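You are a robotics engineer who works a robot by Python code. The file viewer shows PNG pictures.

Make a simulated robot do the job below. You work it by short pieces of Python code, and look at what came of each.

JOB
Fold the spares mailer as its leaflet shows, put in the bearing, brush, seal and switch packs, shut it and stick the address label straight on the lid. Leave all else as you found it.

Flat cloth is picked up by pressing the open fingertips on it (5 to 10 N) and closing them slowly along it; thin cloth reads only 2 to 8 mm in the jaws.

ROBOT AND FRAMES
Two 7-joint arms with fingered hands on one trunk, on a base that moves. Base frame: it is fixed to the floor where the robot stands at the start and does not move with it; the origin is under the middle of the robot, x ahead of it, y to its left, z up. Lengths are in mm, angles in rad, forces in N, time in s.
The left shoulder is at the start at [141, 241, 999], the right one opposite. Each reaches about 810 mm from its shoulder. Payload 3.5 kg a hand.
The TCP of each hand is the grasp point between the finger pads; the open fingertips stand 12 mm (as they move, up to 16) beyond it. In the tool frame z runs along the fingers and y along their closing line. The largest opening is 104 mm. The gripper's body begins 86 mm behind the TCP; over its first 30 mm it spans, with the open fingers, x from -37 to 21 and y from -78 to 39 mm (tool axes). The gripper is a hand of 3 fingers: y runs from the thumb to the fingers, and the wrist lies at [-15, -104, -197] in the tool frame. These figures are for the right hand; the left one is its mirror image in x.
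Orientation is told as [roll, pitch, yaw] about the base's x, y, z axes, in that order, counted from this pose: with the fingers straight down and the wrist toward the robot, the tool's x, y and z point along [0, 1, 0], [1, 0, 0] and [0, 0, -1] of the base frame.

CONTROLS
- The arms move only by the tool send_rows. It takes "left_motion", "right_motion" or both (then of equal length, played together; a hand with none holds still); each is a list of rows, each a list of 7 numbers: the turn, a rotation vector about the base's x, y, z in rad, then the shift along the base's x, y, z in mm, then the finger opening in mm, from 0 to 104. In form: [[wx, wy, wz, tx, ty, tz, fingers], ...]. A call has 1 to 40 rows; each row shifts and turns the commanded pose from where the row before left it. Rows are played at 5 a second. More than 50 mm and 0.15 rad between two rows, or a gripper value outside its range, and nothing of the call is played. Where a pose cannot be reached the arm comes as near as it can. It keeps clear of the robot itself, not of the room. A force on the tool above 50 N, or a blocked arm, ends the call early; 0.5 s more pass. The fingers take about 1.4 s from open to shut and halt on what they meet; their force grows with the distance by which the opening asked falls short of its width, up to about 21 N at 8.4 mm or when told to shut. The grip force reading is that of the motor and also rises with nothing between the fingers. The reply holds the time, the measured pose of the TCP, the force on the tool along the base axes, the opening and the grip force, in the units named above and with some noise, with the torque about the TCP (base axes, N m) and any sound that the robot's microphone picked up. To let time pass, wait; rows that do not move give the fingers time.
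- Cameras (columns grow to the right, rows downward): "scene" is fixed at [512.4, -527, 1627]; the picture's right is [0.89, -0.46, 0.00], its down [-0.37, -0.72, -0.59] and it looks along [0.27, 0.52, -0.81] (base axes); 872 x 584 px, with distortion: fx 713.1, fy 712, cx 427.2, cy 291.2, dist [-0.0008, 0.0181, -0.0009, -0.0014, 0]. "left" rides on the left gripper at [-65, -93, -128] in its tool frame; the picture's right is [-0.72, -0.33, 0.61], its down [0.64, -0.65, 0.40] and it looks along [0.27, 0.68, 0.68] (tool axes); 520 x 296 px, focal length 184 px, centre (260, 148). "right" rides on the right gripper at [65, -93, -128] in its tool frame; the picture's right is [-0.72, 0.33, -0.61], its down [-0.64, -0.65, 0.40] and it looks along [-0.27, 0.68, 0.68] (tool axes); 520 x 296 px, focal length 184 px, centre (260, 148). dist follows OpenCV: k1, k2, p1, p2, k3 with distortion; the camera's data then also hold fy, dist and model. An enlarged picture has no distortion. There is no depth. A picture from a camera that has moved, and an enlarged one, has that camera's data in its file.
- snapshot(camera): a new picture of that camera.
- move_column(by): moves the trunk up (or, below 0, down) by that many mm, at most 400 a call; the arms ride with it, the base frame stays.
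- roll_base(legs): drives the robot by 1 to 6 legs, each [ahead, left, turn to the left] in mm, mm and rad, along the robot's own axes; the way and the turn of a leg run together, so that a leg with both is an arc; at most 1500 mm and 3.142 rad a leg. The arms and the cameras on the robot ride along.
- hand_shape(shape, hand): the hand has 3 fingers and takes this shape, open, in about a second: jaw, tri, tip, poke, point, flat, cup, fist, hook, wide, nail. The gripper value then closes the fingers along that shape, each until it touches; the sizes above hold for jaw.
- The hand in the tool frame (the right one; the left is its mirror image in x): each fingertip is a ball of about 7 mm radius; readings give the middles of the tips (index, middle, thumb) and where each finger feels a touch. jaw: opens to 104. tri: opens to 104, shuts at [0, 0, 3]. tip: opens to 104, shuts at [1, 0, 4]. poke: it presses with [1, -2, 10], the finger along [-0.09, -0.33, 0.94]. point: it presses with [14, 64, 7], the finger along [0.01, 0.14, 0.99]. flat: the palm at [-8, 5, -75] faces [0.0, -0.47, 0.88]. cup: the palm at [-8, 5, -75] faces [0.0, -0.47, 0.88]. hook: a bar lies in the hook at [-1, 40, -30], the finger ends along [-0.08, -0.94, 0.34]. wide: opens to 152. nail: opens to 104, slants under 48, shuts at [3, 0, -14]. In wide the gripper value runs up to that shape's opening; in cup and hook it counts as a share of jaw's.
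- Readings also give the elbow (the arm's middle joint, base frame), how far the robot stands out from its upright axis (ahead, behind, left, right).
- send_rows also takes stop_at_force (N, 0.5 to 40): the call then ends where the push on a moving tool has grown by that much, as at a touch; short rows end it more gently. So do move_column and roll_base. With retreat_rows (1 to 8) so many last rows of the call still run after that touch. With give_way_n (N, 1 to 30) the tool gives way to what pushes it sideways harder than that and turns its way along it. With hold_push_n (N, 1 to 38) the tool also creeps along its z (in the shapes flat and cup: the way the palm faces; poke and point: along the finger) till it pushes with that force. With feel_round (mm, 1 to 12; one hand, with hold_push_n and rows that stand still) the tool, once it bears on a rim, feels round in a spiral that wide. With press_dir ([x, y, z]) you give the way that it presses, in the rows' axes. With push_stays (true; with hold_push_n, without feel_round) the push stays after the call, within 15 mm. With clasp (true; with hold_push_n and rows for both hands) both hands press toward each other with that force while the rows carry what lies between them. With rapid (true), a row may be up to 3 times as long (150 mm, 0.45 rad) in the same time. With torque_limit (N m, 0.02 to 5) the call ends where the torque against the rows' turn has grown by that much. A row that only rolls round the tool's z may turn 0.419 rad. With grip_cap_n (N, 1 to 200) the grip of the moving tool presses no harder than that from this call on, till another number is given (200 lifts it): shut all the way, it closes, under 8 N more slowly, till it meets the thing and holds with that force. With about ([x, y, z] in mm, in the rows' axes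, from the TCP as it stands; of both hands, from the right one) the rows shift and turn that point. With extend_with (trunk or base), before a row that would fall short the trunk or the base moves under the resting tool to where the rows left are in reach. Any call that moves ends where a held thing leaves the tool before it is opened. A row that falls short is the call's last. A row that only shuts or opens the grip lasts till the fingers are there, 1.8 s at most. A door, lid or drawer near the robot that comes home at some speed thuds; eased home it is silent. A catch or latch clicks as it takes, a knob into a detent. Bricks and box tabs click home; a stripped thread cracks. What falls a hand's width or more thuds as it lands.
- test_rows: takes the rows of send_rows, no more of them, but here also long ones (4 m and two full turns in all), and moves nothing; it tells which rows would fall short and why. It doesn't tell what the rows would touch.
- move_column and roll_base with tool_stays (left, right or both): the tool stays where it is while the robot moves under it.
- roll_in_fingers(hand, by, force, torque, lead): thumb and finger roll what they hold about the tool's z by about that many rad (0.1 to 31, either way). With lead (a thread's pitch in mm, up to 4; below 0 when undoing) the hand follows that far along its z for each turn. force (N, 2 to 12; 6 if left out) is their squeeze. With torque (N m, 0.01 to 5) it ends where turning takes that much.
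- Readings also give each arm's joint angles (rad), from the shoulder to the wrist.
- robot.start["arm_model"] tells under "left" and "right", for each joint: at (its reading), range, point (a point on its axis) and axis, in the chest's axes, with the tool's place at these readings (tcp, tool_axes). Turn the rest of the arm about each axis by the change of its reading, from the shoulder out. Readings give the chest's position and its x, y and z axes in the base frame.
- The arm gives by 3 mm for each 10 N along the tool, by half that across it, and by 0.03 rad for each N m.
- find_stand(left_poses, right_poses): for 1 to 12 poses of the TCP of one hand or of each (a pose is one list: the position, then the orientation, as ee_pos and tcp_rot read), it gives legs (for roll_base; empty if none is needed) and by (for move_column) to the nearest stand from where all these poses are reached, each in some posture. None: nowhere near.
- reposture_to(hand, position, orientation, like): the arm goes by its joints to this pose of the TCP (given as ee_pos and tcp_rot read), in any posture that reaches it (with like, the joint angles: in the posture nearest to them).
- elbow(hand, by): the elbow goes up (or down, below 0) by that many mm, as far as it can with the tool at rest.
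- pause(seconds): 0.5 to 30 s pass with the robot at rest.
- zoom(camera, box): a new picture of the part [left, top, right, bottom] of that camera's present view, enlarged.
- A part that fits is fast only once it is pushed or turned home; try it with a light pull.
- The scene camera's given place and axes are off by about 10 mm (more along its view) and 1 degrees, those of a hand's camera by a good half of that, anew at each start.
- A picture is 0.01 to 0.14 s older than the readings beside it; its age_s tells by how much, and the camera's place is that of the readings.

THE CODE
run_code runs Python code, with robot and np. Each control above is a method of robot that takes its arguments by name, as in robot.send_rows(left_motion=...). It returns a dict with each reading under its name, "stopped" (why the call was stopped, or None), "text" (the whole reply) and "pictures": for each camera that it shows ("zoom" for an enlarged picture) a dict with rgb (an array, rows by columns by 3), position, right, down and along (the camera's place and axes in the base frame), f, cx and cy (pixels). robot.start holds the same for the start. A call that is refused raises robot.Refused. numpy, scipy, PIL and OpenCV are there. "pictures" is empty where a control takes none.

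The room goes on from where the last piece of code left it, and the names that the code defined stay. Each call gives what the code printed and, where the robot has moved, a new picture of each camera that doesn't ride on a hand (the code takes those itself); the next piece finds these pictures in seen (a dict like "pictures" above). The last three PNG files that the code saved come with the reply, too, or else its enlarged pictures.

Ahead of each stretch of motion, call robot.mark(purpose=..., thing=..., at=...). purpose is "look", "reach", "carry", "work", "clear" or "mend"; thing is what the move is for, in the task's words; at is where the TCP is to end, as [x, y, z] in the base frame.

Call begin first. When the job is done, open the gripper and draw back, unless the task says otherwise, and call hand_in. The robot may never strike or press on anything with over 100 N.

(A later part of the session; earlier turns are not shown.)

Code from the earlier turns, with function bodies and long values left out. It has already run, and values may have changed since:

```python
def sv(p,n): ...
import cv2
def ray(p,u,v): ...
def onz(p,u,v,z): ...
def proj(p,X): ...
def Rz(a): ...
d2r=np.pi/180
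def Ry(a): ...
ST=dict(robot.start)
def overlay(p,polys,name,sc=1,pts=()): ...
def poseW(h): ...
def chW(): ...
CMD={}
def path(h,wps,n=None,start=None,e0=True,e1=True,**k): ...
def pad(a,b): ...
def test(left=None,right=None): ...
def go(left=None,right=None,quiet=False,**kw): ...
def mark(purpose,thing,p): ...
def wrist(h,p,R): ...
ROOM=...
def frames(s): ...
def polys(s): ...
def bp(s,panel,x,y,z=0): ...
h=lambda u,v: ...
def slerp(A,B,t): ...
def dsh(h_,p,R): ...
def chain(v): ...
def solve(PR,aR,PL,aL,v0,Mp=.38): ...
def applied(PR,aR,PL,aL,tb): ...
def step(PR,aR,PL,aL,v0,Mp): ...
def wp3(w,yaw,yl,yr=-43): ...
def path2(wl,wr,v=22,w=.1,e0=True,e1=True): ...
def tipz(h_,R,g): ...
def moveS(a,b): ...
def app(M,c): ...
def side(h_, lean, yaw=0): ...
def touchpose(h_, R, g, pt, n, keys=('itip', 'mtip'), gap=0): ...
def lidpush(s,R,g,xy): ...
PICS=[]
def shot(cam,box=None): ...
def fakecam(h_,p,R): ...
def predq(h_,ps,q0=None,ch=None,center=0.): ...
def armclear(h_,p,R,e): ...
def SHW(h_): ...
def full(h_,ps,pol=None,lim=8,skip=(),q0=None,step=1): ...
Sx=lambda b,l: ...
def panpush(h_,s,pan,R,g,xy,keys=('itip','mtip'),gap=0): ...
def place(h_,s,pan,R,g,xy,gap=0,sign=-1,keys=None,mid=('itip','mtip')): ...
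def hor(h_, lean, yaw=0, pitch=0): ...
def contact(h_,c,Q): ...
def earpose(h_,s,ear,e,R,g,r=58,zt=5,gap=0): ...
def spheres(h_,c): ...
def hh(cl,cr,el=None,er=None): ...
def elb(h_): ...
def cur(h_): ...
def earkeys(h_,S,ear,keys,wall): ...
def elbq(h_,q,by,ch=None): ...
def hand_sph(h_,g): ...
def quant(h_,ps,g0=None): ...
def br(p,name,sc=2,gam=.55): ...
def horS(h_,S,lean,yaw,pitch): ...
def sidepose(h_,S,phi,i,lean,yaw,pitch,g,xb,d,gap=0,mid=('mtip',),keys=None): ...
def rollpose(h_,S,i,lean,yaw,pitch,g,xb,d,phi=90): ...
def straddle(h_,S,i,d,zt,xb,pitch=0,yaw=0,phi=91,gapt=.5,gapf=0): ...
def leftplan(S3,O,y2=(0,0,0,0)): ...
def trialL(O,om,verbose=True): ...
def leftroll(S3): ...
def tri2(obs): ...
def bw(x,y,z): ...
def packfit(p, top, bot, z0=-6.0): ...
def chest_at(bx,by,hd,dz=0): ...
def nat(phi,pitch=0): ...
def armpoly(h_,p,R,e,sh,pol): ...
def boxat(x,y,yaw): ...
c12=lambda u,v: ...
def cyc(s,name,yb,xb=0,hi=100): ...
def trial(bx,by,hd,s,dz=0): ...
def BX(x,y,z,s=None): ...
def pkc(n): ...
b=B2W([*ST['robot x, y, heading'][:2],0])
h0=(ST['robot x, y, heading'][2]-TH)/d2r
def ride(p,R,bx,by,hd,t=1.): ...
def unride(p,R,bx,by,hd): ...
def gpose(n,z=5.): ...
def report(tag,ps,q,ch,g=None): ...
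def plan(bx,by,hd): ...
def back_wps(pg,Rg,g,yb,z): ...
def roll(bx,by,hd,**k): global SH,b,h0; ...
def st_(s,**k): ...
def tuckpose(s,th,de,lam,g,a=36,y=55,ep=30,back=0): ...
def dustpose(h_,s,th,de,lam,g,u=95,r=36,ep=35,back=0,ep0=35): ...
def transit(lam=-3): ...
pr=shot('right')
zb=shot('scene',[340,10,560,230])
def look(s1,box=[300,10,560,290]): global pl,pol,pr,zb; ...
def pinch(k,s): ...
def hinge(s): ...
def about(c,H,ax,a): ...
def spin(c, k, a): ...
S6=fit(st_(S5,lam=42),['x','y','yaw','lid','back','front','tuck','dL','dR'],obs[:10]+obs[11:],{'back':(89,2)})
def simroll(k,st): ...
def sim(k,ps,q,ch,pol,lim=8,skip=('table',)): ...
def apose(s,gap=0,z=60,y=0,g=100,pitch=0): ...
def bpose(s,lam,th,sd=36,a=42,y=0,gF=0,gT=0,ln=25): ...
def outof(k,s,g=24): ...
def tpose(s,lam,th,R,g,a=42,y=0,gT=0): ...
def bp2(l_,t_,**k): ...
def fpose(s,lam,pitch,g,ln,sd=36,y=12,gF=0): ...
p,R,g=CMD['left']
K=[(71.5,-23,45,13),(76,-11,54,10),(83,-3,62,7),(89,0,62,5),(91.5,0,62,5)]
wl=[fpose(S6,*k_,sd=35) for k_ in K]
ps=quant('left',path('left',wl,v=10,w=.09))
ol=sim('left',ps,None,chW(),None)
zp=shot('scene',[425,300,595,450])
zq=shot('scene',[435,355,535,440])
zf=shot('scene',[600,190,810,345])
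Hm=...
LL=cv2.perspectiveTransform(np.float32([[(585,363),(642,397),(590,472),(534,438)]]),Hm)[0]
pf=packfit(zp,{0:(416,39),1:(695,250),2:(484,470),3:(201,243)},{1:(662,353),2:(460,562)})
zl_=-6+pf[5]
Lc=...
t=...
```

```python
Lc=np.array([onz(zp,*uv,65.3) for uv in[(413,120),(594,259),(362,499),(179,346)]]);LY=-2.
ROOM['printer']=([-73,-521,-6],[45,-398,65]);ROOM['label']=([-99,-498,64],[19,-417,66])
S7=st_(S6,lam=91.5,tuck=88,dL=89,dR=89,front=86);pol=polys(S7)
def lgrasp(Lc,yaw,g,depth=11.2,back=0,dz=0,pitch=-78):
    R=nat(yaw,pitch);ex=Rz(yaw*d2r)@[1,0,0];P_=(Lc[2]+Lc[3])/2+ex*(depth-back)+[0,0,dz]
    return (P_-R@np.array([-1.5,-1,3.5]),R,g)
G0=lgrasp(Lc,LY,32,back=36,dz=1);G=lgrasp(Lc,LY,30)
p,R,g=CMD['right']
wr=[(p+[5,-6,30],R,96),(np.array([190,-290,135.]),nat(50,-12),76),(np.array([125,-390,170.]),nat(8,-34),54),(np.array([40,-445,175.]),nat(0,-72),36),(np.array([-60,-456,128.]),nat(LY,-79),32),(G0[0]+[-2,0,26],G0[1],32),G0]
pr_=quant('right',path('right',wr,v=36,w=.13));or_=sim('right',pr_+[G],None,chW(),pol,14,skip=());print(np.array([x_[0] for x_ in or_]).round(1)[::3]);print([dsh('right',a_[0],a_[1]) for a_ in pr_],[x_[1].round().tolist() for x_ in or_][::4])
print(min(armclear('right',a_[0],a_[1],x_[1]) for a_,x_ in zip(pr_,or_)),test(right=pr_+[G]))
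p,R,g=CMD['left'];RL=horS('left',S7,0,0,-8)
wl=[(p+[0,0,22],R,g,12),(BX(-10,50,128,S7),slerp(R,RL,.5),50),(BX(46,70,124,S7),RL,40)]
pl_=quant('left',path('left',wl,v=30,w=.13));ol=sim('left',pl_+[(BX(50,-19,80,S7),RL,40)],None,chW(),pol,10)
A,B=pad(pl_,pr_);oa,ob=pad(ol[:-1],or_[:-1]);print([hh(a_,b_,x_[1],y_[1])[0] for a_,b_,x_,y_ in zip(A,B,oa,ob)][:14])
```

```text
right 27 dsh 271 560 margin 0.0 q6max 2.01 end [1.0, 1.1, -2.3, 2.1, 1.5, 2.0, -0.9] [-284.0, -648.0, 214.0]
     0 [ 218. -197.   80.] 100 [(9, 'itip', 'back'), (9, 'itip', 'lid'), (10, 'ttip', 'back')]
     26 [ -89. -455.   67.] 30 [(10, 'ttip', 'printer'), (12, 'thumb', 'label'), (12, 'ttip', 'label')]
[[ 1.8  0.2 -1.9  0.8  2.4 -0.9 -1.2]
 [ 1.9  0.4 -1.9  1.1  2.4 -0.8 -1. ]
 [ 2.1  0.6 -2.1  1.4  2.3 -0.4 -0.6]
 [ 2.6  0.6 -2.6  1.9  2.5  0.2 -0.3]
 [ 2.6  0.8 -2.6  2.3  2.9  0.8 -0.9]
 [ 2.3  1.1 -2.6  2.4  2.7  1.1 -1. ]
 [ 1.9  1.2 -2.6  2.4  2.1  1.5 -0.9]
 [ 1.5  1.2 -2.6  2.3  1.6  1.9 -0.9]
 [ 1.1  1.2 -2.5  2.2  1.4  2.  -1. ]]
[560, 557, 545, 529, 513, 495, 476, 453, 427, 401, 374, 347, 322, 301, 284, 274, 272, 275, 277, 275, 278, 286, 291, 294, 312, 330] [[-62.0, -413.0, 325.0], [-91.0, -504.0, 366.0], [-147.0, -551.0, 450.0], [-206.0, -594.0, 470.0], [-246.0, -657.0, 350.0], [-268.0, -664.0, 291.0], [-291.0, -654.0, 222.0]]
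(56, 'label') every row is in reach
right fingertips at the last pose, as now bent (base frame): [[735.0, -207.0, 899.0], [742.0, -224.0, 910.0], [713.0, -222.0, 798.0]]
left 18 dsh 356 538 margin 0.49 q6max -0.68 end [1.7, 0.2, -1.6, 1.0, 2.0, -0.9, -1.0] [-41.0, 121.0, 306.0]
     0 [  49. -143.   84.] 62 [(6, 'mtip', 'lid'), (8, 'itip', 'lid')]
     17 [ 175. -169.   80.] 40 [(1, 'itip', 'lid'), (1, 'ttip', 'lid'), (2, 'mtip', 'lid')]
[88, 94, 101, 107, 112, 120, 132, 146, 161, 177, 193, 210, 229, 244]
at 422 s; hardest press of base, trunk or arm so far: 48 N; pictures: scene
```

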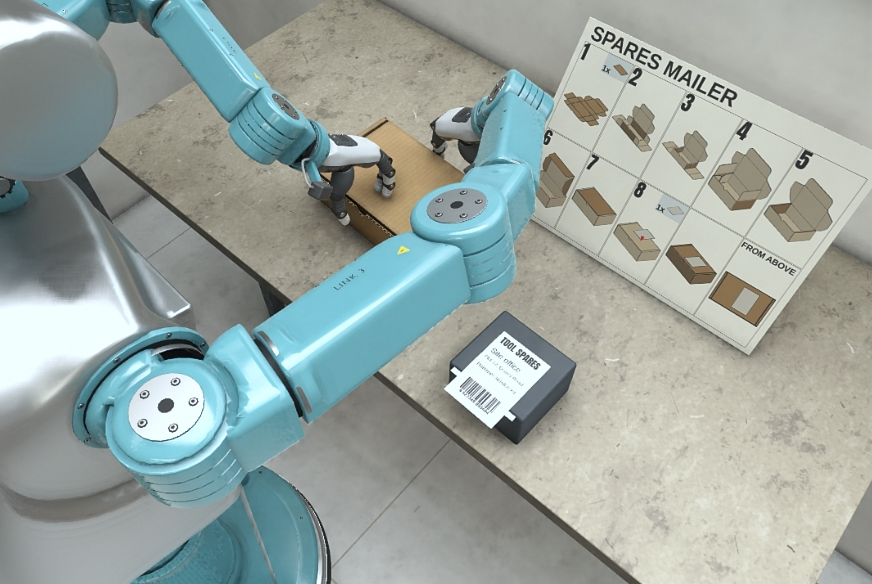

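```python
def lgrasp(Lc,yaw,g,phi,depth=11.0,back=0,dz=0,pitch=-78,side_=0):
    R=nat(yaw+phi,pitch);ex=Rz(yaw*d2r)@[1,0,0];P_=(Lc[2]+Lc[3])/2+ex*depth+Rz(yaw*d2r)@[0,side_,0]-Rz((yaw+phi)*d2r)@[back,0,0]+[0,0,dz]
    return (P_-R@np.array([0,-1,3.5]),R,g)
def lplace(G,tau,gap=0,s=None):
    # rigid motion that takes the label from the printer onto the lid, far edge down, near end raised by tau
    s=s or S7;Rl=frames(s)['lid'][:3,:3];far=bp(s,'lid',148+74.5-57,-19,-1.6-gap);Rt=Rz(s['yaw']*d2r)@Ry(tau*d2r)@Rz(-LY*d2r)
    return (far+Rt@(G[0]-(Lc[0]+Lc[1])/2),Rt@G[1],0)
for phi in(22,30,38):
  for pv in(-20,-40):
    G0=lgrasp(Lc,LY,32,phi,back=36,dz=1);G=lgrasp(Lc,LY,30,phi);p,R,g=CMD['right']
    wr=[(p+[5,-6,30],R,96),(np.array([185,-300,128.]),nat(66,-8),76),(np.array([95,-420,150.]),nat(50,pv),54),(np.array([-10,-470,140.]),nat(phi+8,-66),36),(np.array([-92,-474,108.]),nat(phi+LY,-77),32),(G0[0]+[-1,0,16],G0[1],32),G0]
    pr_=quant('right',path('right',wr,v=36,w=.13));print(phi,pv);or_=sim('right',pr_+[G],None,chW(),pol,9,skip=());print('   ',min(armclear('right',a_[0],a_[1],x_[1]) for a_,x_ in zip(pr_,or_)))
    Pl=lplace(G,13);ps=path('right',[(G[0]+[-8,0,30],G[1],0),(np.array([-10,-300,125.]),slerp(G[1],Pl[1],.6),0),(Pl[0]+[0,0,22],Pl[1],0),Pl],start=G);o2=sim('right',ps,or_[-1][0],chW(),pol,9,skip=());print('   ',min(armclear('right',a_[0],a_[1],x_[1]) for a_,x_ in zip(ps,o2)))
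```

```text
22 -20
right 22 dsh 333 560 margin 0.0 q6max -0.31 end [2.6, 2.6, -2.6, 2.0, 2.9, -0.8, -2.4] [-519.0, -549.0, 130.0]
     18 [ -95. -474.  106.] 35 [(7, 'ttip', 'label')]
    (98, 'label')
right 15 dsh 278 366 margin 0.0 q6max 1.11 end [2.5, 2.6, -2.6, 2.5, 2.1, 1.1, -2.4] [-534.0, -549.0, 142.0]
     0 [ -93. -457.   75.] 24 [(1, 'ttip', 'label'), (6, 'thumb', 'label')]
     1 [ -97. -457.   88.] 11 [(1, 'ttip', 'label'), (7, 'thumb', 'label')]
    (36, 'table')
22 -40
right 20 dsh 332 560 margin 0.0 q6max -0.45 end [2.6, 2.6, -2.6, 2.0, 2.9, -0.8, -2.4] [-519.0, -549.0, 130.0]
     16 [ -95. -474.  106.] 33 [(8, 'ttip', 'label')]
    (95, 'printer')
right 15 dsh 278 366 margin 0.0 q6max 1.11 end [2.5, 2.6, -2.6, 2.5, 2.1, 1.1, -2.4] [-534.0, -549.0, 142.0]
     0 [ -93. -457.   75.] 24 [(1, 'ttip', 'label'), (6, 'thumb', 'label')]
     1 [ -97. -457.   88.] 11 [(1, 'ttip', 'label'), (7, 'thumb', 'label')]
    (36, 'table')
30 -20
right 22 dsh 353 560 margin 0.0 q6max -0.4 end [2.6, 2.6, -2.6, 2.0, 2.9, -0.9, -2.3] [-513.0, -550.0, 126.0]
     0 [ 218. -196.   79.] 100 [(9, 'itip', 'back'), (9, 'itip', 'lid')]
     18 [ -94. -474.  107.] 33 [(8, 'ttip', 'label')]
    (96, 'table')
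right 15 dsh 290 378 margin 0.0 q6max 0.64 end [2.7, 2.6, -2.6, 2.5, 2.2, 0.6, -2.1] [-498.0, -550.0, 116.0]
     0 [ -93. -458.   75.] 24 [(1, 'ttip', 'label'), (5, 'thumb', 'label')]
     1 [ -96. -458.   88.] 11 [(1, 'ttip', 'label'), (6, 'thumb', 'label')]
    (30, 'table')
30 -40
right 20 dsh 353 560 margin 0.0 q6max -0.45 end [2.6, 2.6, -2.6, 2.0, 2.9, -0.9, -2.3] [-513.0, -550.0, 126.0]
     0 [ 218. -196.   79.] 100 [(9, 'itip', 'back'), (9, 'itip', 'lid')]
     16 [ -95. -474.  106.] 33 [(8, 'ttip', 'label')]
    (98, 'printer')
right 15 dsh 290 378 margin 0.0 q6max 0.64 end [2.7, 2.6, -2.6, 2.5, 2.2, 0.6, -2.1] [-498.0, -550.0, 116.0]
     0 [ -93. -458.   75.] 24 [(1, 'ttip', 'label'), (5, 'thumb', 'label')]
     1 [ -96. -458.   88.] 11 [(1, 'ttip', 'label'), (6, 'thumb', 'label')]
    (30, 'table')
38 -20
right 22 dsh 375 560 margin 0.0 q6max -0.47 end [2.7, 2.6, -2.6, 1.9, 2.8, -1.1, -2.1] [-501.0, -550.0, 118.0]
     0 [ 218. -196.   79.] 100 [(9, 'itip', 'back'), (9, 'itip', 'lid')]
     18 [ -93. -474.  107.] 33 [(9, 'ttip', 'label')]
    (84, 'table')
right 15 dsh 307 396 margin 0.0 q6max 0.4 end [2.8, 2.6, -2.6, 2.5, 2.5, 0.4, -2.2] [-471.0, -551.0, 102.0]
     0 [ -92. -458.   75.] 24 [(1, 'ttip', 'label'), (4, 'thumb', 'label')]
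     1 [ -96. -458.   88.] 11 [(1, 'ttip', 'label'), (5, 'thumb', 'label')]
     14 [  80. -167.   93.] 0 [(7, 'thumb', 'front')]
    (17, 'label')
38 -40
right 19 dsh 376 560 margin 0.0 q6max -0.45 end [1.0, 1.5, -2.1, 1.3, 2.9, -1.9, -2.8] [-354.0, -679.0, 285.0]
    (85, 'table')
right 15 dsh 307 396 margin 0.0 q6max 0.07 end [0.2, 0.3, -0.5, 1.9, 2.8, -0.0, -2.4] [-335.0, -443.0, 31.0]
     0 [ -92. -458.   75.] 24 [(1, 'ttip', 'label'), (4, 'thumb', 'label')]
     1 [ -96. -458.   88.] 11 [(1, 'ttip', 'label'), (5, 'thumb', 'label')]
     14 [  80. -167.   93.] 0 [(7, 'thumb', 'front')]
    (17, 'label')
at 422 s; hardest press of base, trunk or arm so far: 48 N; pictures: none, as the robot has not moved
```

```python
for dx,dy,phi in((-110,0,0),(-110,0,15),(-140,0,0),(-140,0,15),(-110,40,15)):
    st=(b[0]+dx,b[1]+dy,h0);ch=chest_at(*st);print('==',dx,dy,phi)
    G0=lgrasp(Lc,LY,32,phi,back=36,dz=1);G=lgrasp(Lc,LY,30,phi);p,R,g=CMD['right']
    wr=[(p+[5,-6,30],R,96),(np.array([200,-290,128.]),nat(55,-2),76),(np.array([165,-400-dy,140.]),nat(phi+6,-6),54)]
    p1=quant('right',path('right',wr,v=36,w=.13));o1=sim('right',p1,None,chW(),pol,9,skip=())
    c1=(*ride(*p1[-1][:2],*st),54)
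    p2=quant('right',path('right',[(np.array([-15,-438,142.]),nat(phi,-48),40),(np.array([-98,-458,112.]),nat(phi+LY,-74),32),(G0[0]+[-1,0,16],G0[1],32),G0],start=c1,v=36,w=.13))
    or_=sim('right',p2+[G],o1[-1][0],ch,pol,9,skip=());print('   ',min(armclear('right',a_[0],a_[1],x_[1]) for a_,x_ in zip(p2,or_)))
    Pl=lplace(G,13);ps=path('right',[(G[0]+[-8,0,30],G[1],0),(np.array([-10,-300,125.]),slerp(G[1],Pl[1],.6),0),(Pl[0]+[0,0,22],Pl[1],0),Pl],start=(*G[:2],0));o2=sim('right',ps,or_[-1][0],ch,pol,9,skip=('label',))
    print('   ',[x_[1].round().tolist() for x_ in o2][::4])
```

```text
== -110 0 0
right 14 dsh 409 560 margin 0.0 q6max 0.2 end [2.9, 0.3, -2.6, 2.2, 2.7, 0.2, 0.1] [-223.0, -449.0, 585.0]
     0 [ 218. -197.   79.] 100 [(9, 'itip', 'back'), (9, 'itip', 'lid')]
right 14 dsh 282 396 margin 0.0 q6max 2.01 end [1.4, 1.0, -2.5, 2.0, 1.9, 1.9, -0.7] [-316.0, -621.0, 237.0]
    (135, 'label')
right 13 dsh 321 460 margin 0.04 q6max 1.92 end [1.5, 0.1, -2.0, 1.5, 2.6, 1.6, -1.1] [-193.0, -410.0, 216.0]
    [[-324.0, -631.0, 249.0], [-269.0, -591.0, 254.0], [-201.0, -479.0, 238.0], [-193.0, -410.0, 216.0]]
== -110 0 15
right 12 dsh 425 560 margin 0.0 q6max -0.23 end [2.5, 0.6, -2.6, 1.7, 1.7, -0.2, 0.5] [-169.0, -553.0, 479.0]
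     0 [ 218. -197.   79.] 100 [(9, 'itip', 'back'), (9, 'itip', 'lid')]
right 14 dsh 310 413 margin 0.0 q6max -0.28 end [1.1, 1.2, -2.1, 1.9, -1.6, -1.5, 2.6] [-387.0, -654.0, 234.0]
    (127, 'label')
right 13 dsh 332 445 margin 0.39 q6max -1.25 end [1.3, 0.4, -1.8, 1.6, -0.9, -1.2, 2.1] [-222.0, -470.0, 184.0]
    [[-398.0, -661.0, 246.0], [-351.0, -640.0, 235.0], [-250.0, -541.0, 202.0], [-222.0, -470.0, 184.0]]
== -140 0 0
right 14 dsh 409 560 margin 0.0 q6max 0.2 end [2.9, 0.3, -2.6, 2.2, 2.7, 0.2, 0.1] [-223.0, -449.0, 585.0]
     0 [ 218. -197.   79.] 100 [(9, 'itip', 'back'), (9, 'itip', 'lid')]
right 14 dsh 308 398 margin 0.0 q6max 1.98 end [1.5, 0.9, -2.5, 1.9, 2.0, 1.9, -0.7] [-330.0, -612.0, 242.0]
    (133, 'label')
right 13 dsh 340 482 margin 0.04 q6max 1.89 end [1.5, 0.1, -2.0, 1.4, 2.7, 1.6, -1.0] [-218.0, -397.0, 227.0]
    [[-337.0, -621.0, 255.0], [-286.0, -581.0, 264.0], [-224.0, -469.0, 251.0], [-218.0, -397.0, 227.0]]
== -140 0 15
right 12 dsh 425 560 margin 0.0 q6max -0.23 end [2.5, 0.6, -2.6, 1.7, 1.7, -0.2, 0.5] [-169.0, -553.0, 479.0]
     0 [ 218. -197.   79.] 100 [(9, 'itip', 'back'), (9, 'itip', 'lid')]
right 14 dsh 334 416 margin 0.0 q6max -0.28 end [1.0, 1.2, -1.9, 1.8, -1.6, -1.4, 2.7] [-416.0, -650.0, 222.0]
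    (125, 'label')
right 13 dsh 353 468 margin 0.36 q6max -1.11 end [1.2, 0.3, -1.7, 1.5, -0.9, -1.1, 2.1] [-256.0, -461.0, 172.0]
    [[-426.0, -657.0, 235.0], [-380.0, -635.0, 222.0], [-284.0, -535.0, 187.0], [-256.0, -461.0, 172.0]]
== -110 40 15
right 12 dsh 434 560 margin 0.0 q6max -0.31 end [2.5, 0.8, -2.6, 1.7, 1.9, -0.3, 0.3] [-181.0, -585.0, 453.0]
     0 [ 218. -197.   79.] 100 [(9, 'itip', 'back'), (9, 'itip', 'lid')]
right 14 dsh 329 423 margin 0.0 q6max -0.28 end [1.1, 1.3, -2.0, 1.8, -1.7, -1.5, 2.8] [-405.0, -621.0, 243.0]
    (127, 'label')
right 13 dsh 339 433 margin 0.25 q6max -1.19 end [1.3, 0.5, -1.7, 1.7, -0.9, -1.2, 2.1] [-236.0, -464.0, 185.0]
    [[-417.0, -628.0, 256.0], [-379.0, -615.0, 247.0], [-273.0, -532.0, 207.0], [-236.0, -464.0, 185.0]]
at 422 s; hardest press of base, trunk or arm so far: 48 N; pictures: none, as the robot has not moved
```

```python
dx,dy,phi=-125,0,15
st=(b[0]+dx,b[1]+dy,h0);ch=chest_at(*st)
G0=lgrasp(Lc,LY,32,phi,back=36,dz=1);G=lgrasp(Lc,LY,30,phi);p,R,g=CMD['right']
for v2,v3 in(((105,-345,130,72,-2),(70,-415,140,28,-4)),((90,-330,130,66,0),(60,-400,135,15,-8)),((100,-310,130,60,4),(70,-390,135,18,-4))):
    wr=[(p+[5,-6,30],R,96),(np.array([190,-275,122.]),slerp(R,nat(80,0),.7),84),(np.array(v2[:3],float),nat(*v2[3:]),68),(np.array(v3[:3],float),nat(*v3[3:]),50)]
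    p1=quant('right',path('right',wr,v=36,w=.13));o1=sim('right',p1,None,chW(),pol,8,skip=())
    c1=(*ride(*p1[-1][:2],*st),50)
    p2=quant('right',path('right',[(np.array([-92,-445,130.]),nat(phi,-48),38),(np.array([-122,-462,102.]),nat(phi+LY,-72),32),G0],start=c1,v=36,w=.13))
    or_=sim('right',p2+[G],o1[-1][0],ch,pol,9,skip=());print('   ',min(armclear('right',a_[0],a_[1],x_[1]) for a_,x_ in zip(p2,or_)))
    Pl=lplace(G,13);ps=path('right',[(G[0]+[-8,0,30],G[1],0),(np.array([-10,-300,125.]),slerp(G[1],Pl[1],.6),0),(Pl[0]+[0,0,22],Pl[1],0),Pl],start=(*G[:2],0));o2=sim('right',ps,or_[-1][0],ch,pol,9,skip=('label',))
```

```text
right 15 dsh 352 560 margin 0.05 q6max -0.52 end [2.6, 1.1, -2.5, 2.0, 1.5, -0.5, 0.5] [-241.0, -638.0, 423.0]
right 13 dsh 273 400 margin 0.0 q6max -0.46 end [1.5, 1.1, -2.5, 1.8, -1.5, -1.7, 2.7] [-352.0, -639.0, 253.0]
    (173, 'table')
right 13 dsh 342 457 margin 0.06 q6max -1.37 end [1.5, 0.3, -2.1, 1.5, -0.7, -1.4, 2.3] [-208.0, -448.0, 233.0]
right 16 dsh 309 560 margin 0.0 q6max -0.41 end [2.5, 1.1, -2.5, 2.2, 0.9, -0.7, 1.2] [-240.0, -640.0, 416.0]
right 12 dsh 268 400 margin 0.0 q6max -0.55 end [1.5, 1.1, -2.5, 1.8, -1.5, -1.7, 2.7] [-352.0, -639.0, 253.0]
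    (173, 'table')
right 13 dsh 342 457 margin 0.06 q6max -1.37 end [1.5, 0.3, -2.1, 1.5, -0.7, -1.4, 2.3] [-208.0, -448.0, 233.0]
right 14 dsh 332 560 margin 0.0 q6max -0.39 end [2.6, 0.9, -2.6, 2.1, 1.1, -0.6, 1.1] [-219.0, -616.0, 447.0]
right 13 dsh 270 400 margin 0.0 q6max -0.54 end [1.5, 1.1, -2.5, 1.8, -1.5, -1.7, 2.7] [-352.0, -639.0, 253.0]
    (173, 'table')
right 13 dsh 342 457 margin 0.06 q6max -1.37 end [1.5, 0.3, -2.1, 1.5, -0.7, -1.4, 2.3] [-208.0, -448.0, 233.0]
at 422 s; hardest press of base, trunk or arm so far: 48 N; pictures: none, as the robot has not moved
```

```python
p,R,g=CMD['right']
wr=[(p+[5,-6,30],R,96),(np.array([190,-275,122.]),slerp(R,nat(80,0),.7),84),(np.array([105,-345,130.]),nat(72,-2),68),(np.array([70,-415,140.]),nat(28,-4),50)]
pr_=quant('right',path('right',wr,v=36,w=.13));or_=sim('right',pr_,None,chW(),pol,8,skip=())
p,R,g=CMD['left'];RL=nat(-28,-14)
wl=[(p+[0,0,14],R,g,6),(BX(-50,50,122,S7),slerp(R,RL,.5),44),(BX(10,125,126,S7),RL,20)]
pl_=quant('left',path('left',wl,v=26,w=.13));ol=sim('left',pl_,None,chW(),pol,5)
t=test(left=pl_,right=pr_);print(t,min(hh(a_,b_,None,None) for a_,b_ in zip(*pad(pl_,pr_))));assert t.startswith('every')
mark('reach','address label',G[0])
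r=go(left=pl_,right=pr_)
look(S7,[300,100,520,300])
```

```text
right 15 dsh 352 560 margin 0.05 q6max -0.52 end [2.6, 1.1, -2.5, 2.0, 1.5, -0.5, 0.5] [-241.0, -638.0, 423.0]
left 10 dsh 334 364 margin 0.39 q6max -0.7 end [2.0, 0.8, -2.0, 2.0, 0.8, -0.7, 1.2] [-113.0, 294.0, 373.0]
     0 [  49. -143.   79.] 62 [(1, 'mtip', 'lid'), (3, 'itip', 'lid')]
every row is in reach
left fingertips at the last pose, as now bent (base frame): [[818.0, 255.0, 918.0], [819.0, 272.0, 918.0], [744.0, 270.0, 900.0]]
right fingertips at the last pose, as now bent (base frame): [[882.0, -84.0, 925.0], [903.0, -88.0, 928.0], [819.0, -167.0, 922.0]] (88, 'middle', 'index')
t=425.8 stopped=None
 left: p=[141.9 -24.1 126.6] err=[-0.2 -0.7  0.6] aerr=0.1 F=[-0.1 -0.4 -0.1] T=[0.02, 0.024, -0.01] w=21.9 g=0.1 elb=[-112.  294.  373.] q=[2.04, 0.81, -2.01, 2.0, 0.78, -0.71, 1.2]
 right: p=[  69.  -414.4  141.5] err=[-1.   0.6  1.5] aerr=0.2 F=[0.3 0.5 0.6] T=[0.021, -0.03, 0.0] w=51.8 g=0.2 elb=[-245. -655.  378.] q=[2.27, 1.18, -2.13, 2.05, 1.41, -0.72, 0.42]
  left joints allow a turn about the tool's z of: [0.349, -2.443]
  right joints allow a turn about the tool's z of: [2.618, -3.142]
  hardest press of base, trunk or arm so far: 48 N
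  stops so far: 1
at 426 s; hardest press of base, trunk or arm so far: 48 N; pictures: scene, l.png, r.png, b.png
```

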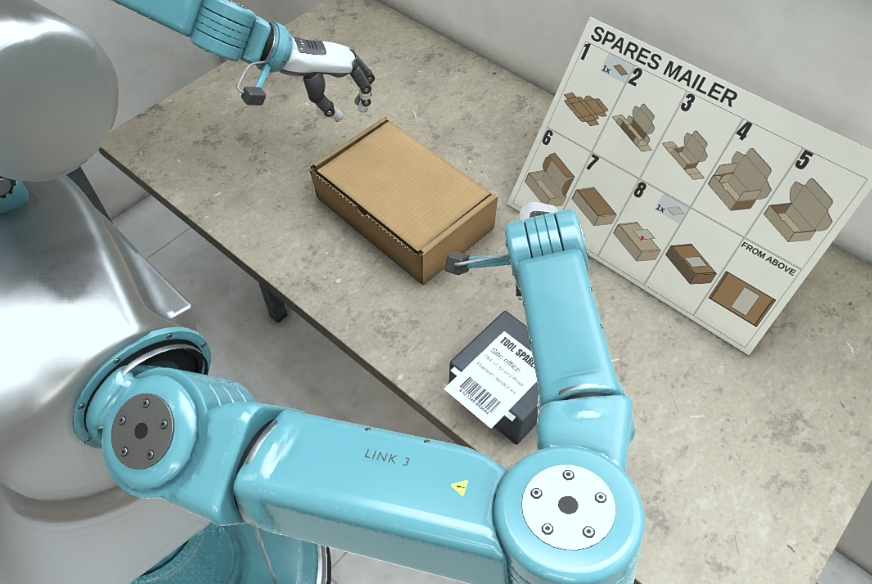

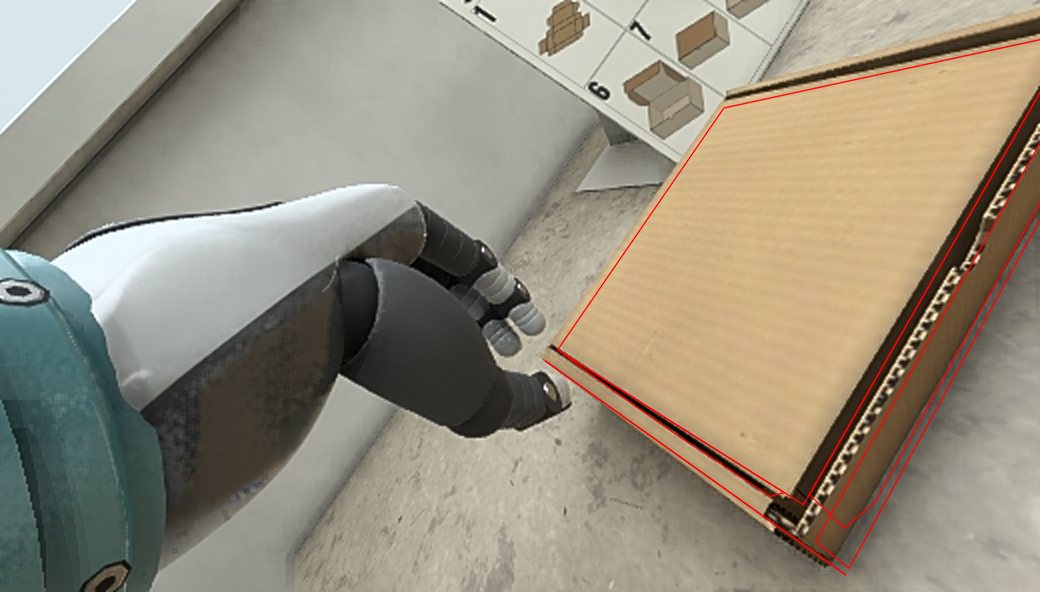

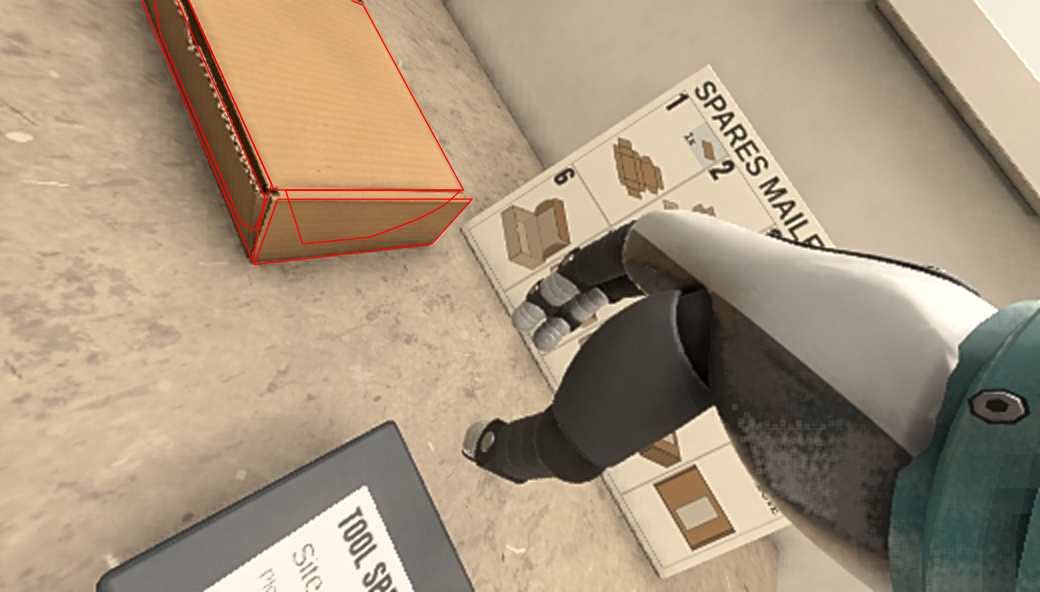

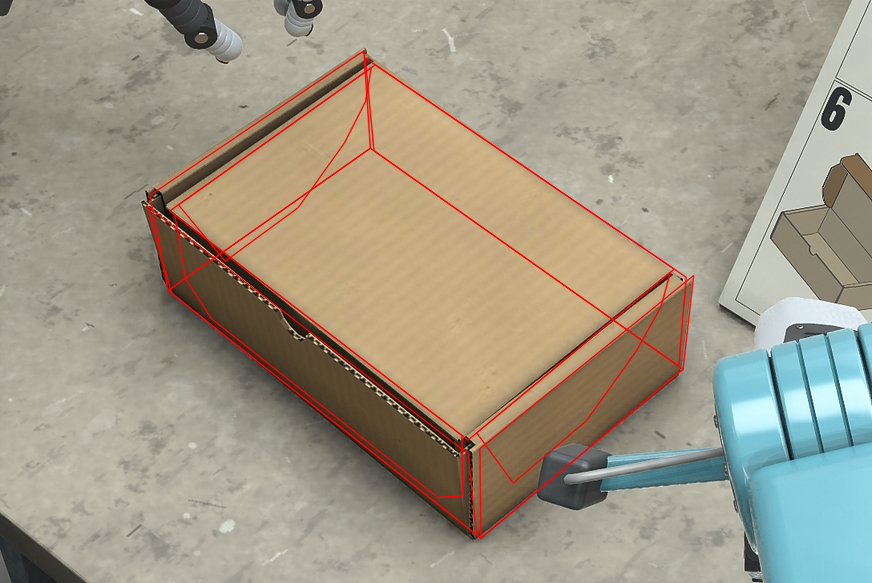

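```python
zb0=zb
print('label far corner',tri2([(pr,h(365,485)),(zp,(413,120))]),Lc[0])
r=roll(*st)
ps=quant('right',path('right',[(np.array([-92,-445,132.]),nat(phi,-48),38),(np.array([-122,-462,104.]),nat(phi+LY,-72),32),G0],v=36,w=.13))
o=sim('right',ps+[G],None,chW(),pol,9,skip=());t=test(right=ps+[G]);print(t)
if t.startswith('every'):
    r=go(right=ps)
    pr=shot('right');overlay(pr,{'l':Lc},'r.png',2);zp2=shot('scene',[400,300,595,470]);overlay(zp2,{'l':Lc},'b.png')
```

```text
label far corner (array([  17.6, -423.2,   68.5]), [0.9, 0.9]) [  18.4 -422.    65.3]
t=427.3 stopped=None
 left: p=[ 18.6 -25.2 127.4] err=[0. 0. 0.] aerr=0.0 F=[-0.3 -0.2 -0.4] T=[0.028, -0.011, 0.03] w=21.9 g=0.1 elb=[-236.  292.  371.] q=[2.04, 0.82, -2.01, 2.0, 0.78, -0.71, 1.19]
 right: p=[ -56.2 -415.1  141. ] err=[0. 0. 0.] aerr=0.0 F=[ 0.3 -0.4  0.4] T=[0.004, 0.009, -0.03] w=51.8 g=0.0 elb=[-372. -652.  376.] q=[2.27, 1.18, -2.13, 2.05, 1.41, -0.72, 0.42]
  hardest press of base, trunk or arm so far: 48 N
  stops so far: 1
[-566.9 -134.4    0. ] -2.7368769880828907 {'left': array([-466.4,  102.7,  326.3]), 'right': array([-488.3, -377.8,  326.3])}
right 13 dsh 272 400 margin 0.1 q6max -0.45 end [1.4, 1.1, -2.4, 1.8, -1.5, -1.7, 2.7] [-360.0, -641.0, 249.0]
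every row is in reach
right fingertips at the last pose, as now bent (base frame): [[730.0, -210.0, 886.0], [740.0, -224.0, 886.0], [721.0, -224.0, 821.0]]
t=430.8 stopped=None
 left: p=[ 17.  -25.7 125.5] err=[-1.6 -0.5 -1.9] aerr=0.0 F=[ 0.3 -0.1 -0.5] T=[-0.002, 0.022, -0.01] w=21.9 g=0.0 elb=[-235.  295.  369.] q=[2.05, 0.82, -2.01, 2.0, 0.78, -0.71, 1.19]
 right: p=[-123.9 -466.2   69.4] err=[ 0.5 -1.1  1.4] aerr=0.2 F=[-1.4 -0.6  0.3] T=[-0.007, -0.019, -0.04] w=35.8 g=0.2 elb=[-408. -657.  241.] q=[1.21, 1.23, -2.19, 1.9, -1.64, -1.58, 2.63]
  right joints allow a turn about the tool's z of: [0.698, -1.745]
  hardest press of base, trunk or arm so far: 48 N
  stops so far: 1
at 431 s; hardest press of base, trunk or arm so far: 48 N; pictures: scene, r.png, b.png
```

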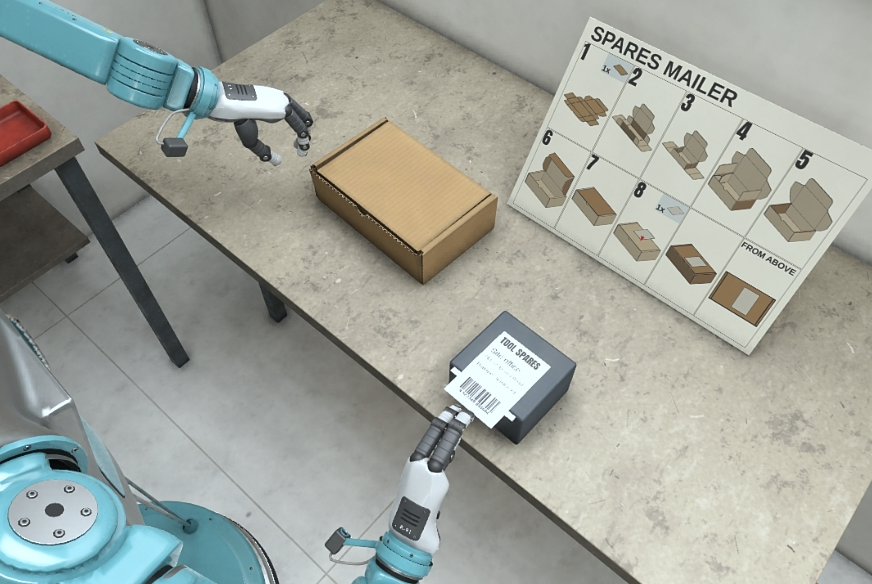

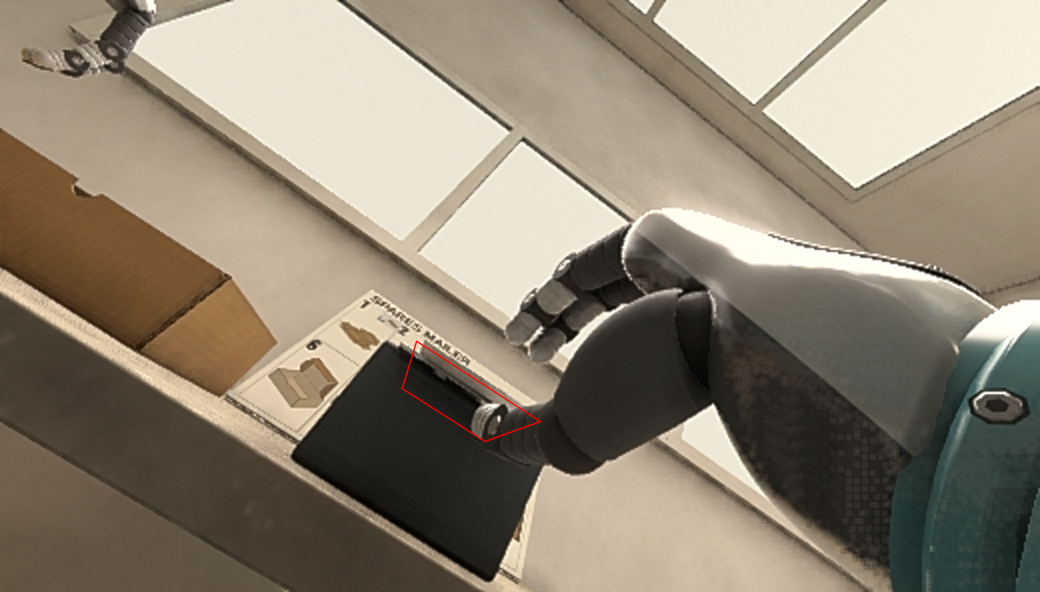

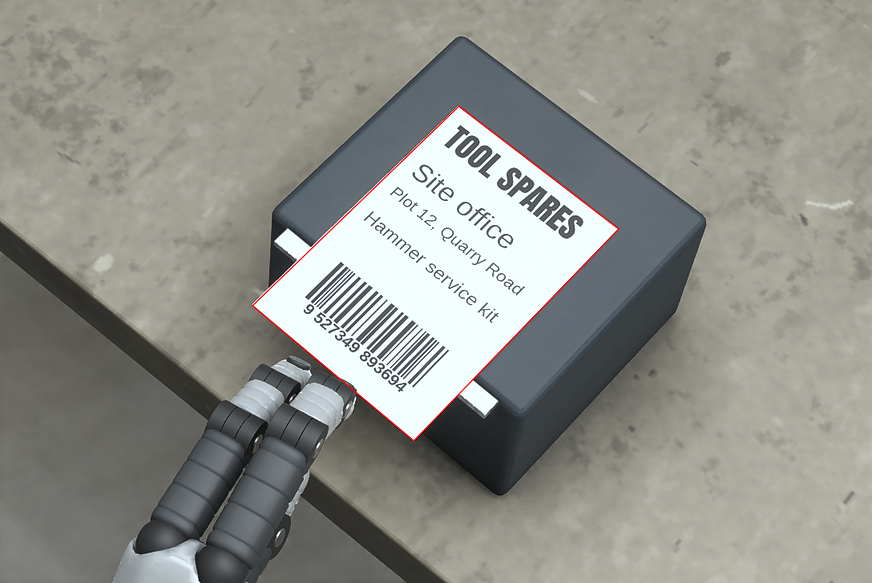

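```python
zr=shot('right',[185,150,285,230]);br(zr,'a.png',2,.7);overlay(zr,{'l':Lc},'b.png',2)
print(ST['right_fingertips'])
```

```text
[[5.7, 23.6, 3.5], [-11.5, 24.3, 4.4], [-0.1, -24.5, 2.8]]
at 431 s; hardest press of base, trunk or arm so far: 48 N; pictures: a.png, b.png
```

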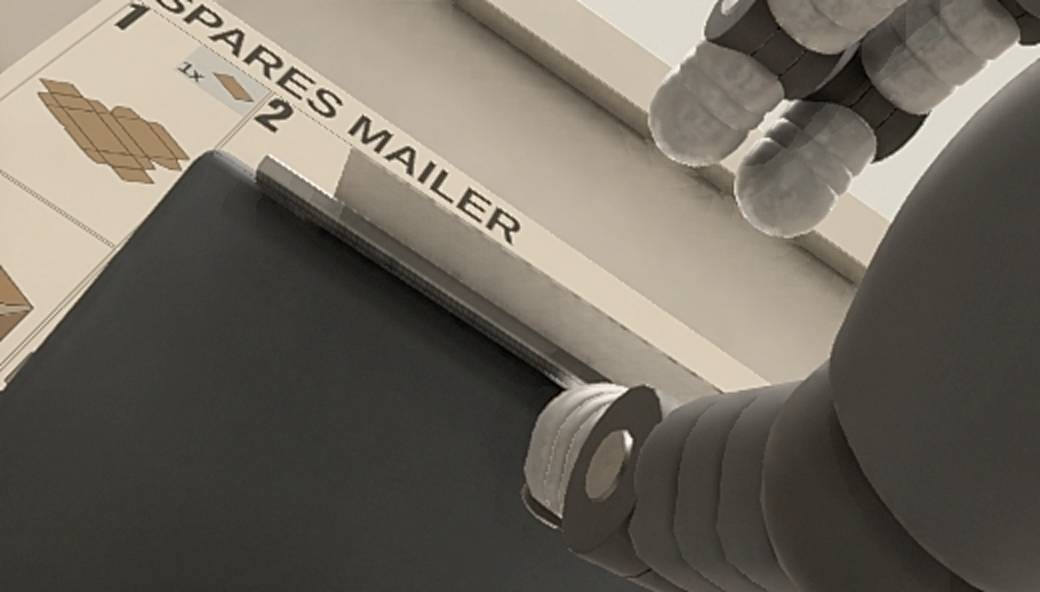

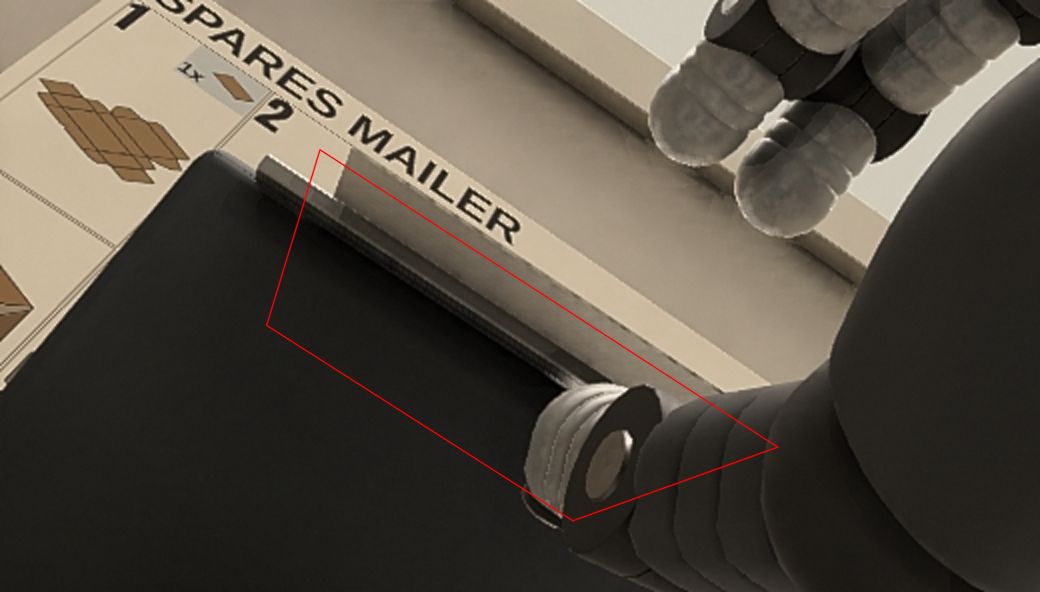

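```python
X,e=tri2([(zr,h(352,146)),(zp,(179,346))]);print(X,e,Lc[3])
print('bar corner',tri2([(zr,h(268,154)),(zq,(198,106))]))
p,R=poseW('right')
for t_,uv in zip(ST['right_fingertips'][:2],[(700,116),(785,187)]):
    Q=p+R@np.array(t_);o_,d_=ray(zr,*h(*uv));print(Q,(proj(zr,Q)*2).round(),(o_+d_*((Q-o_)@d_)-Q).round(1))
    print('  scene',proj(zp2,Q).round())
```

```text
[ -97.  -420.4   68.2] [1.2, 1.2] [ -95.9 -418.2   65.3]
bar corner (array([ -72.5, -409.5,   68.2]), [1.1, 1.1])
[-117.1 -458.7   91.8] [706. 117.] [ 0.3  0.7 -0.3]
  scene [303. 383.]
[-112.3 -475.2   92.3] [792. 191.] [0.2 1.  0. ]
  scene [351. 402.]
at 431 s; hardest press of base, trunk or arm so far: 48 N; pictures: none, as the robot has not moved
```

```python
Lc=np.array([onz(zp,*uv,68.3) for uv in[(413,120),(594,259),(362,499),(179,346)]]);Lc+=np.array([-96.8,-421,68.3])-Lc[3]
ROOM['printer']=([-73,-523,-6],[45,-400,68]);del ROOM['label']
err=poseW('right')[0]-CMD['right'][0];G=lgrasp(Lc,LY,CMD['right'][2],phi,depth=11.5,dz=0)
G=(G[0]-[0,0,.5],G[1],G[2]);print(G[0])
mark('reach','address label',G[0])
r=go(right=path('right',[G],v=14))
zr=shot('right',[205,130,325,230]);overlay(zr,{'l':Lc},'a.png',2)
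p,R=poseW('right');print([(p+R@np.array(t_)).round(1) for t_ in ST['right_fingertips']])
```

```text
[ -89.7 -459.6   69.5]
t=432.0 stopped=None
 left: p=[ 17.2 -25.6 125.5] err=[-1.4 -0.4 -1.9] aerr=0.0 F=[ 0.1 -0.3 -0.4] T=[-0.007, -0.019, -0.01] w=21.9 g=0.1 elb=[-235.  295.  369.] q=[2.05, 0.82, -2.01, 2.0, 0.78, -0.71, 1.19]
 right: p=[ -89.7 -460.1   69.1] err=[-0.  -0.4 -0.4] aerr=0.2 F=[-0.3  0.1 -1. ] T=[0.037, -0.015, -0.01] w=35.8 g=0.1 elb=[-389. -652.  236.] q=[1.23, 1.18, -2.14, 1.85, -1.58, -1.52, 2.65]
  right joints allow a turn about the tool's z of: [0.873, -1.745]
  hardest press of base, trunk or arm so far: 48 N
  stops so far: 1
[array([ -83. , -452.6,   91.5]), array([ -78.1, -469.1,   92. ]), array([ -91.9, -460.7,   44.5])]
at 432 s; hardest press of base, trunk or arm so far: 48 N; pictures: scene, a.png
```

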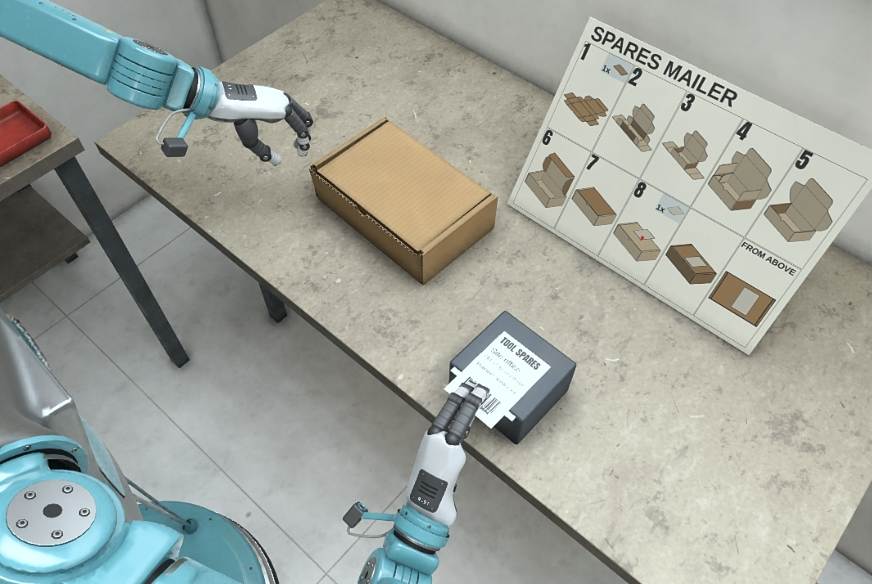

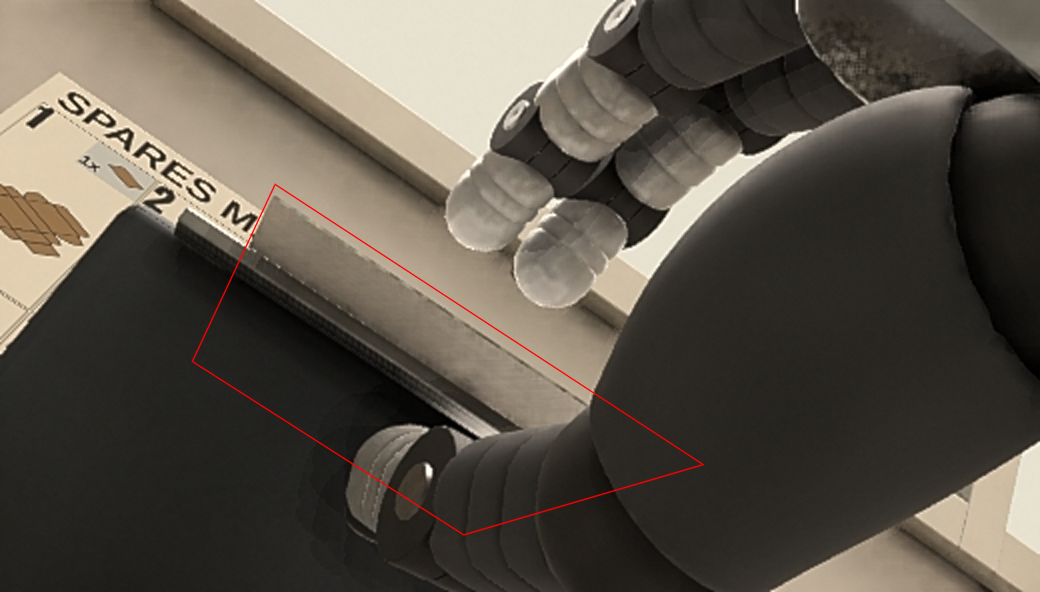

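```python
p,R,g=CMD['right'];p=p+[2,0,-.4]
r=go(right=[(p,R,g-14),(p,R,g-24)]+[(p,R,0)],grip_cap_n=9)
zr=shot('right',[205,130,325,230]);overlay(zr,{'l':Lc},'a.png',2)
zp2=shot('scene',[400,300,595,470]);overlay(zp2,{'l':np.array([onz(zp,*uv,68.3) for uv in[(413,120),(594,259),(362,499),(179,346)]])},'b.png')
p,R=poseW('right');print([(p+R@np.array(t_)).round(1) for t_ in ST['right_fingertips']])
```

```text
t=434.1 stopped=None
 left: p=[ 17.1 -25.6 125.6] err=[-1.5 -0.4 -1.8] aerr=0.0 F=[-0.3 -0.1  0.1] T=[-0.026, -0.011, 0.02] w=21.9 g=0.1 elb=[-235.  295.  369.] q=[2.05, 0.82, -2.01, 2.0, 0.78, -0.71, 1.19]
 right: p=[ -87.3 -460.6   69.5] err=[ 0.4 -0.9  0.4] aerr=0.3 F=[ 0.1 -0.  -0.4] T=[-0.017, -0.015, 0.01] w=0.3 g=9.1 elb=[-390. -650.  238.] q=[1.23, 1.17, -2.14, 1.84, -1.58, -1.52, 2.66]
  left_mean force: [0.1, 0.06, 0.03]
  right_mean force: [0.05, 0.17, 0.27]
  right_touch: [[5.4, 1.3, 4.9], [-12.2, 0.4, 3.8], [0.3, -0.9, 0.8]]
  right joints allow a turn about the tool's z of: [0.873, -1.745]
  hardest press of base, trunk or arm so far: 48 N
  stops so far: 1
[array([ -84.3, -453.2,   73. ]), array([ -81. , -469.9,   74.6]), array([ -87.3, -459.7,   62.6])]
at 434 s; hardest press of base, trunk or arm so far: 48 N; pictures: scene, a.png, b.png
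```

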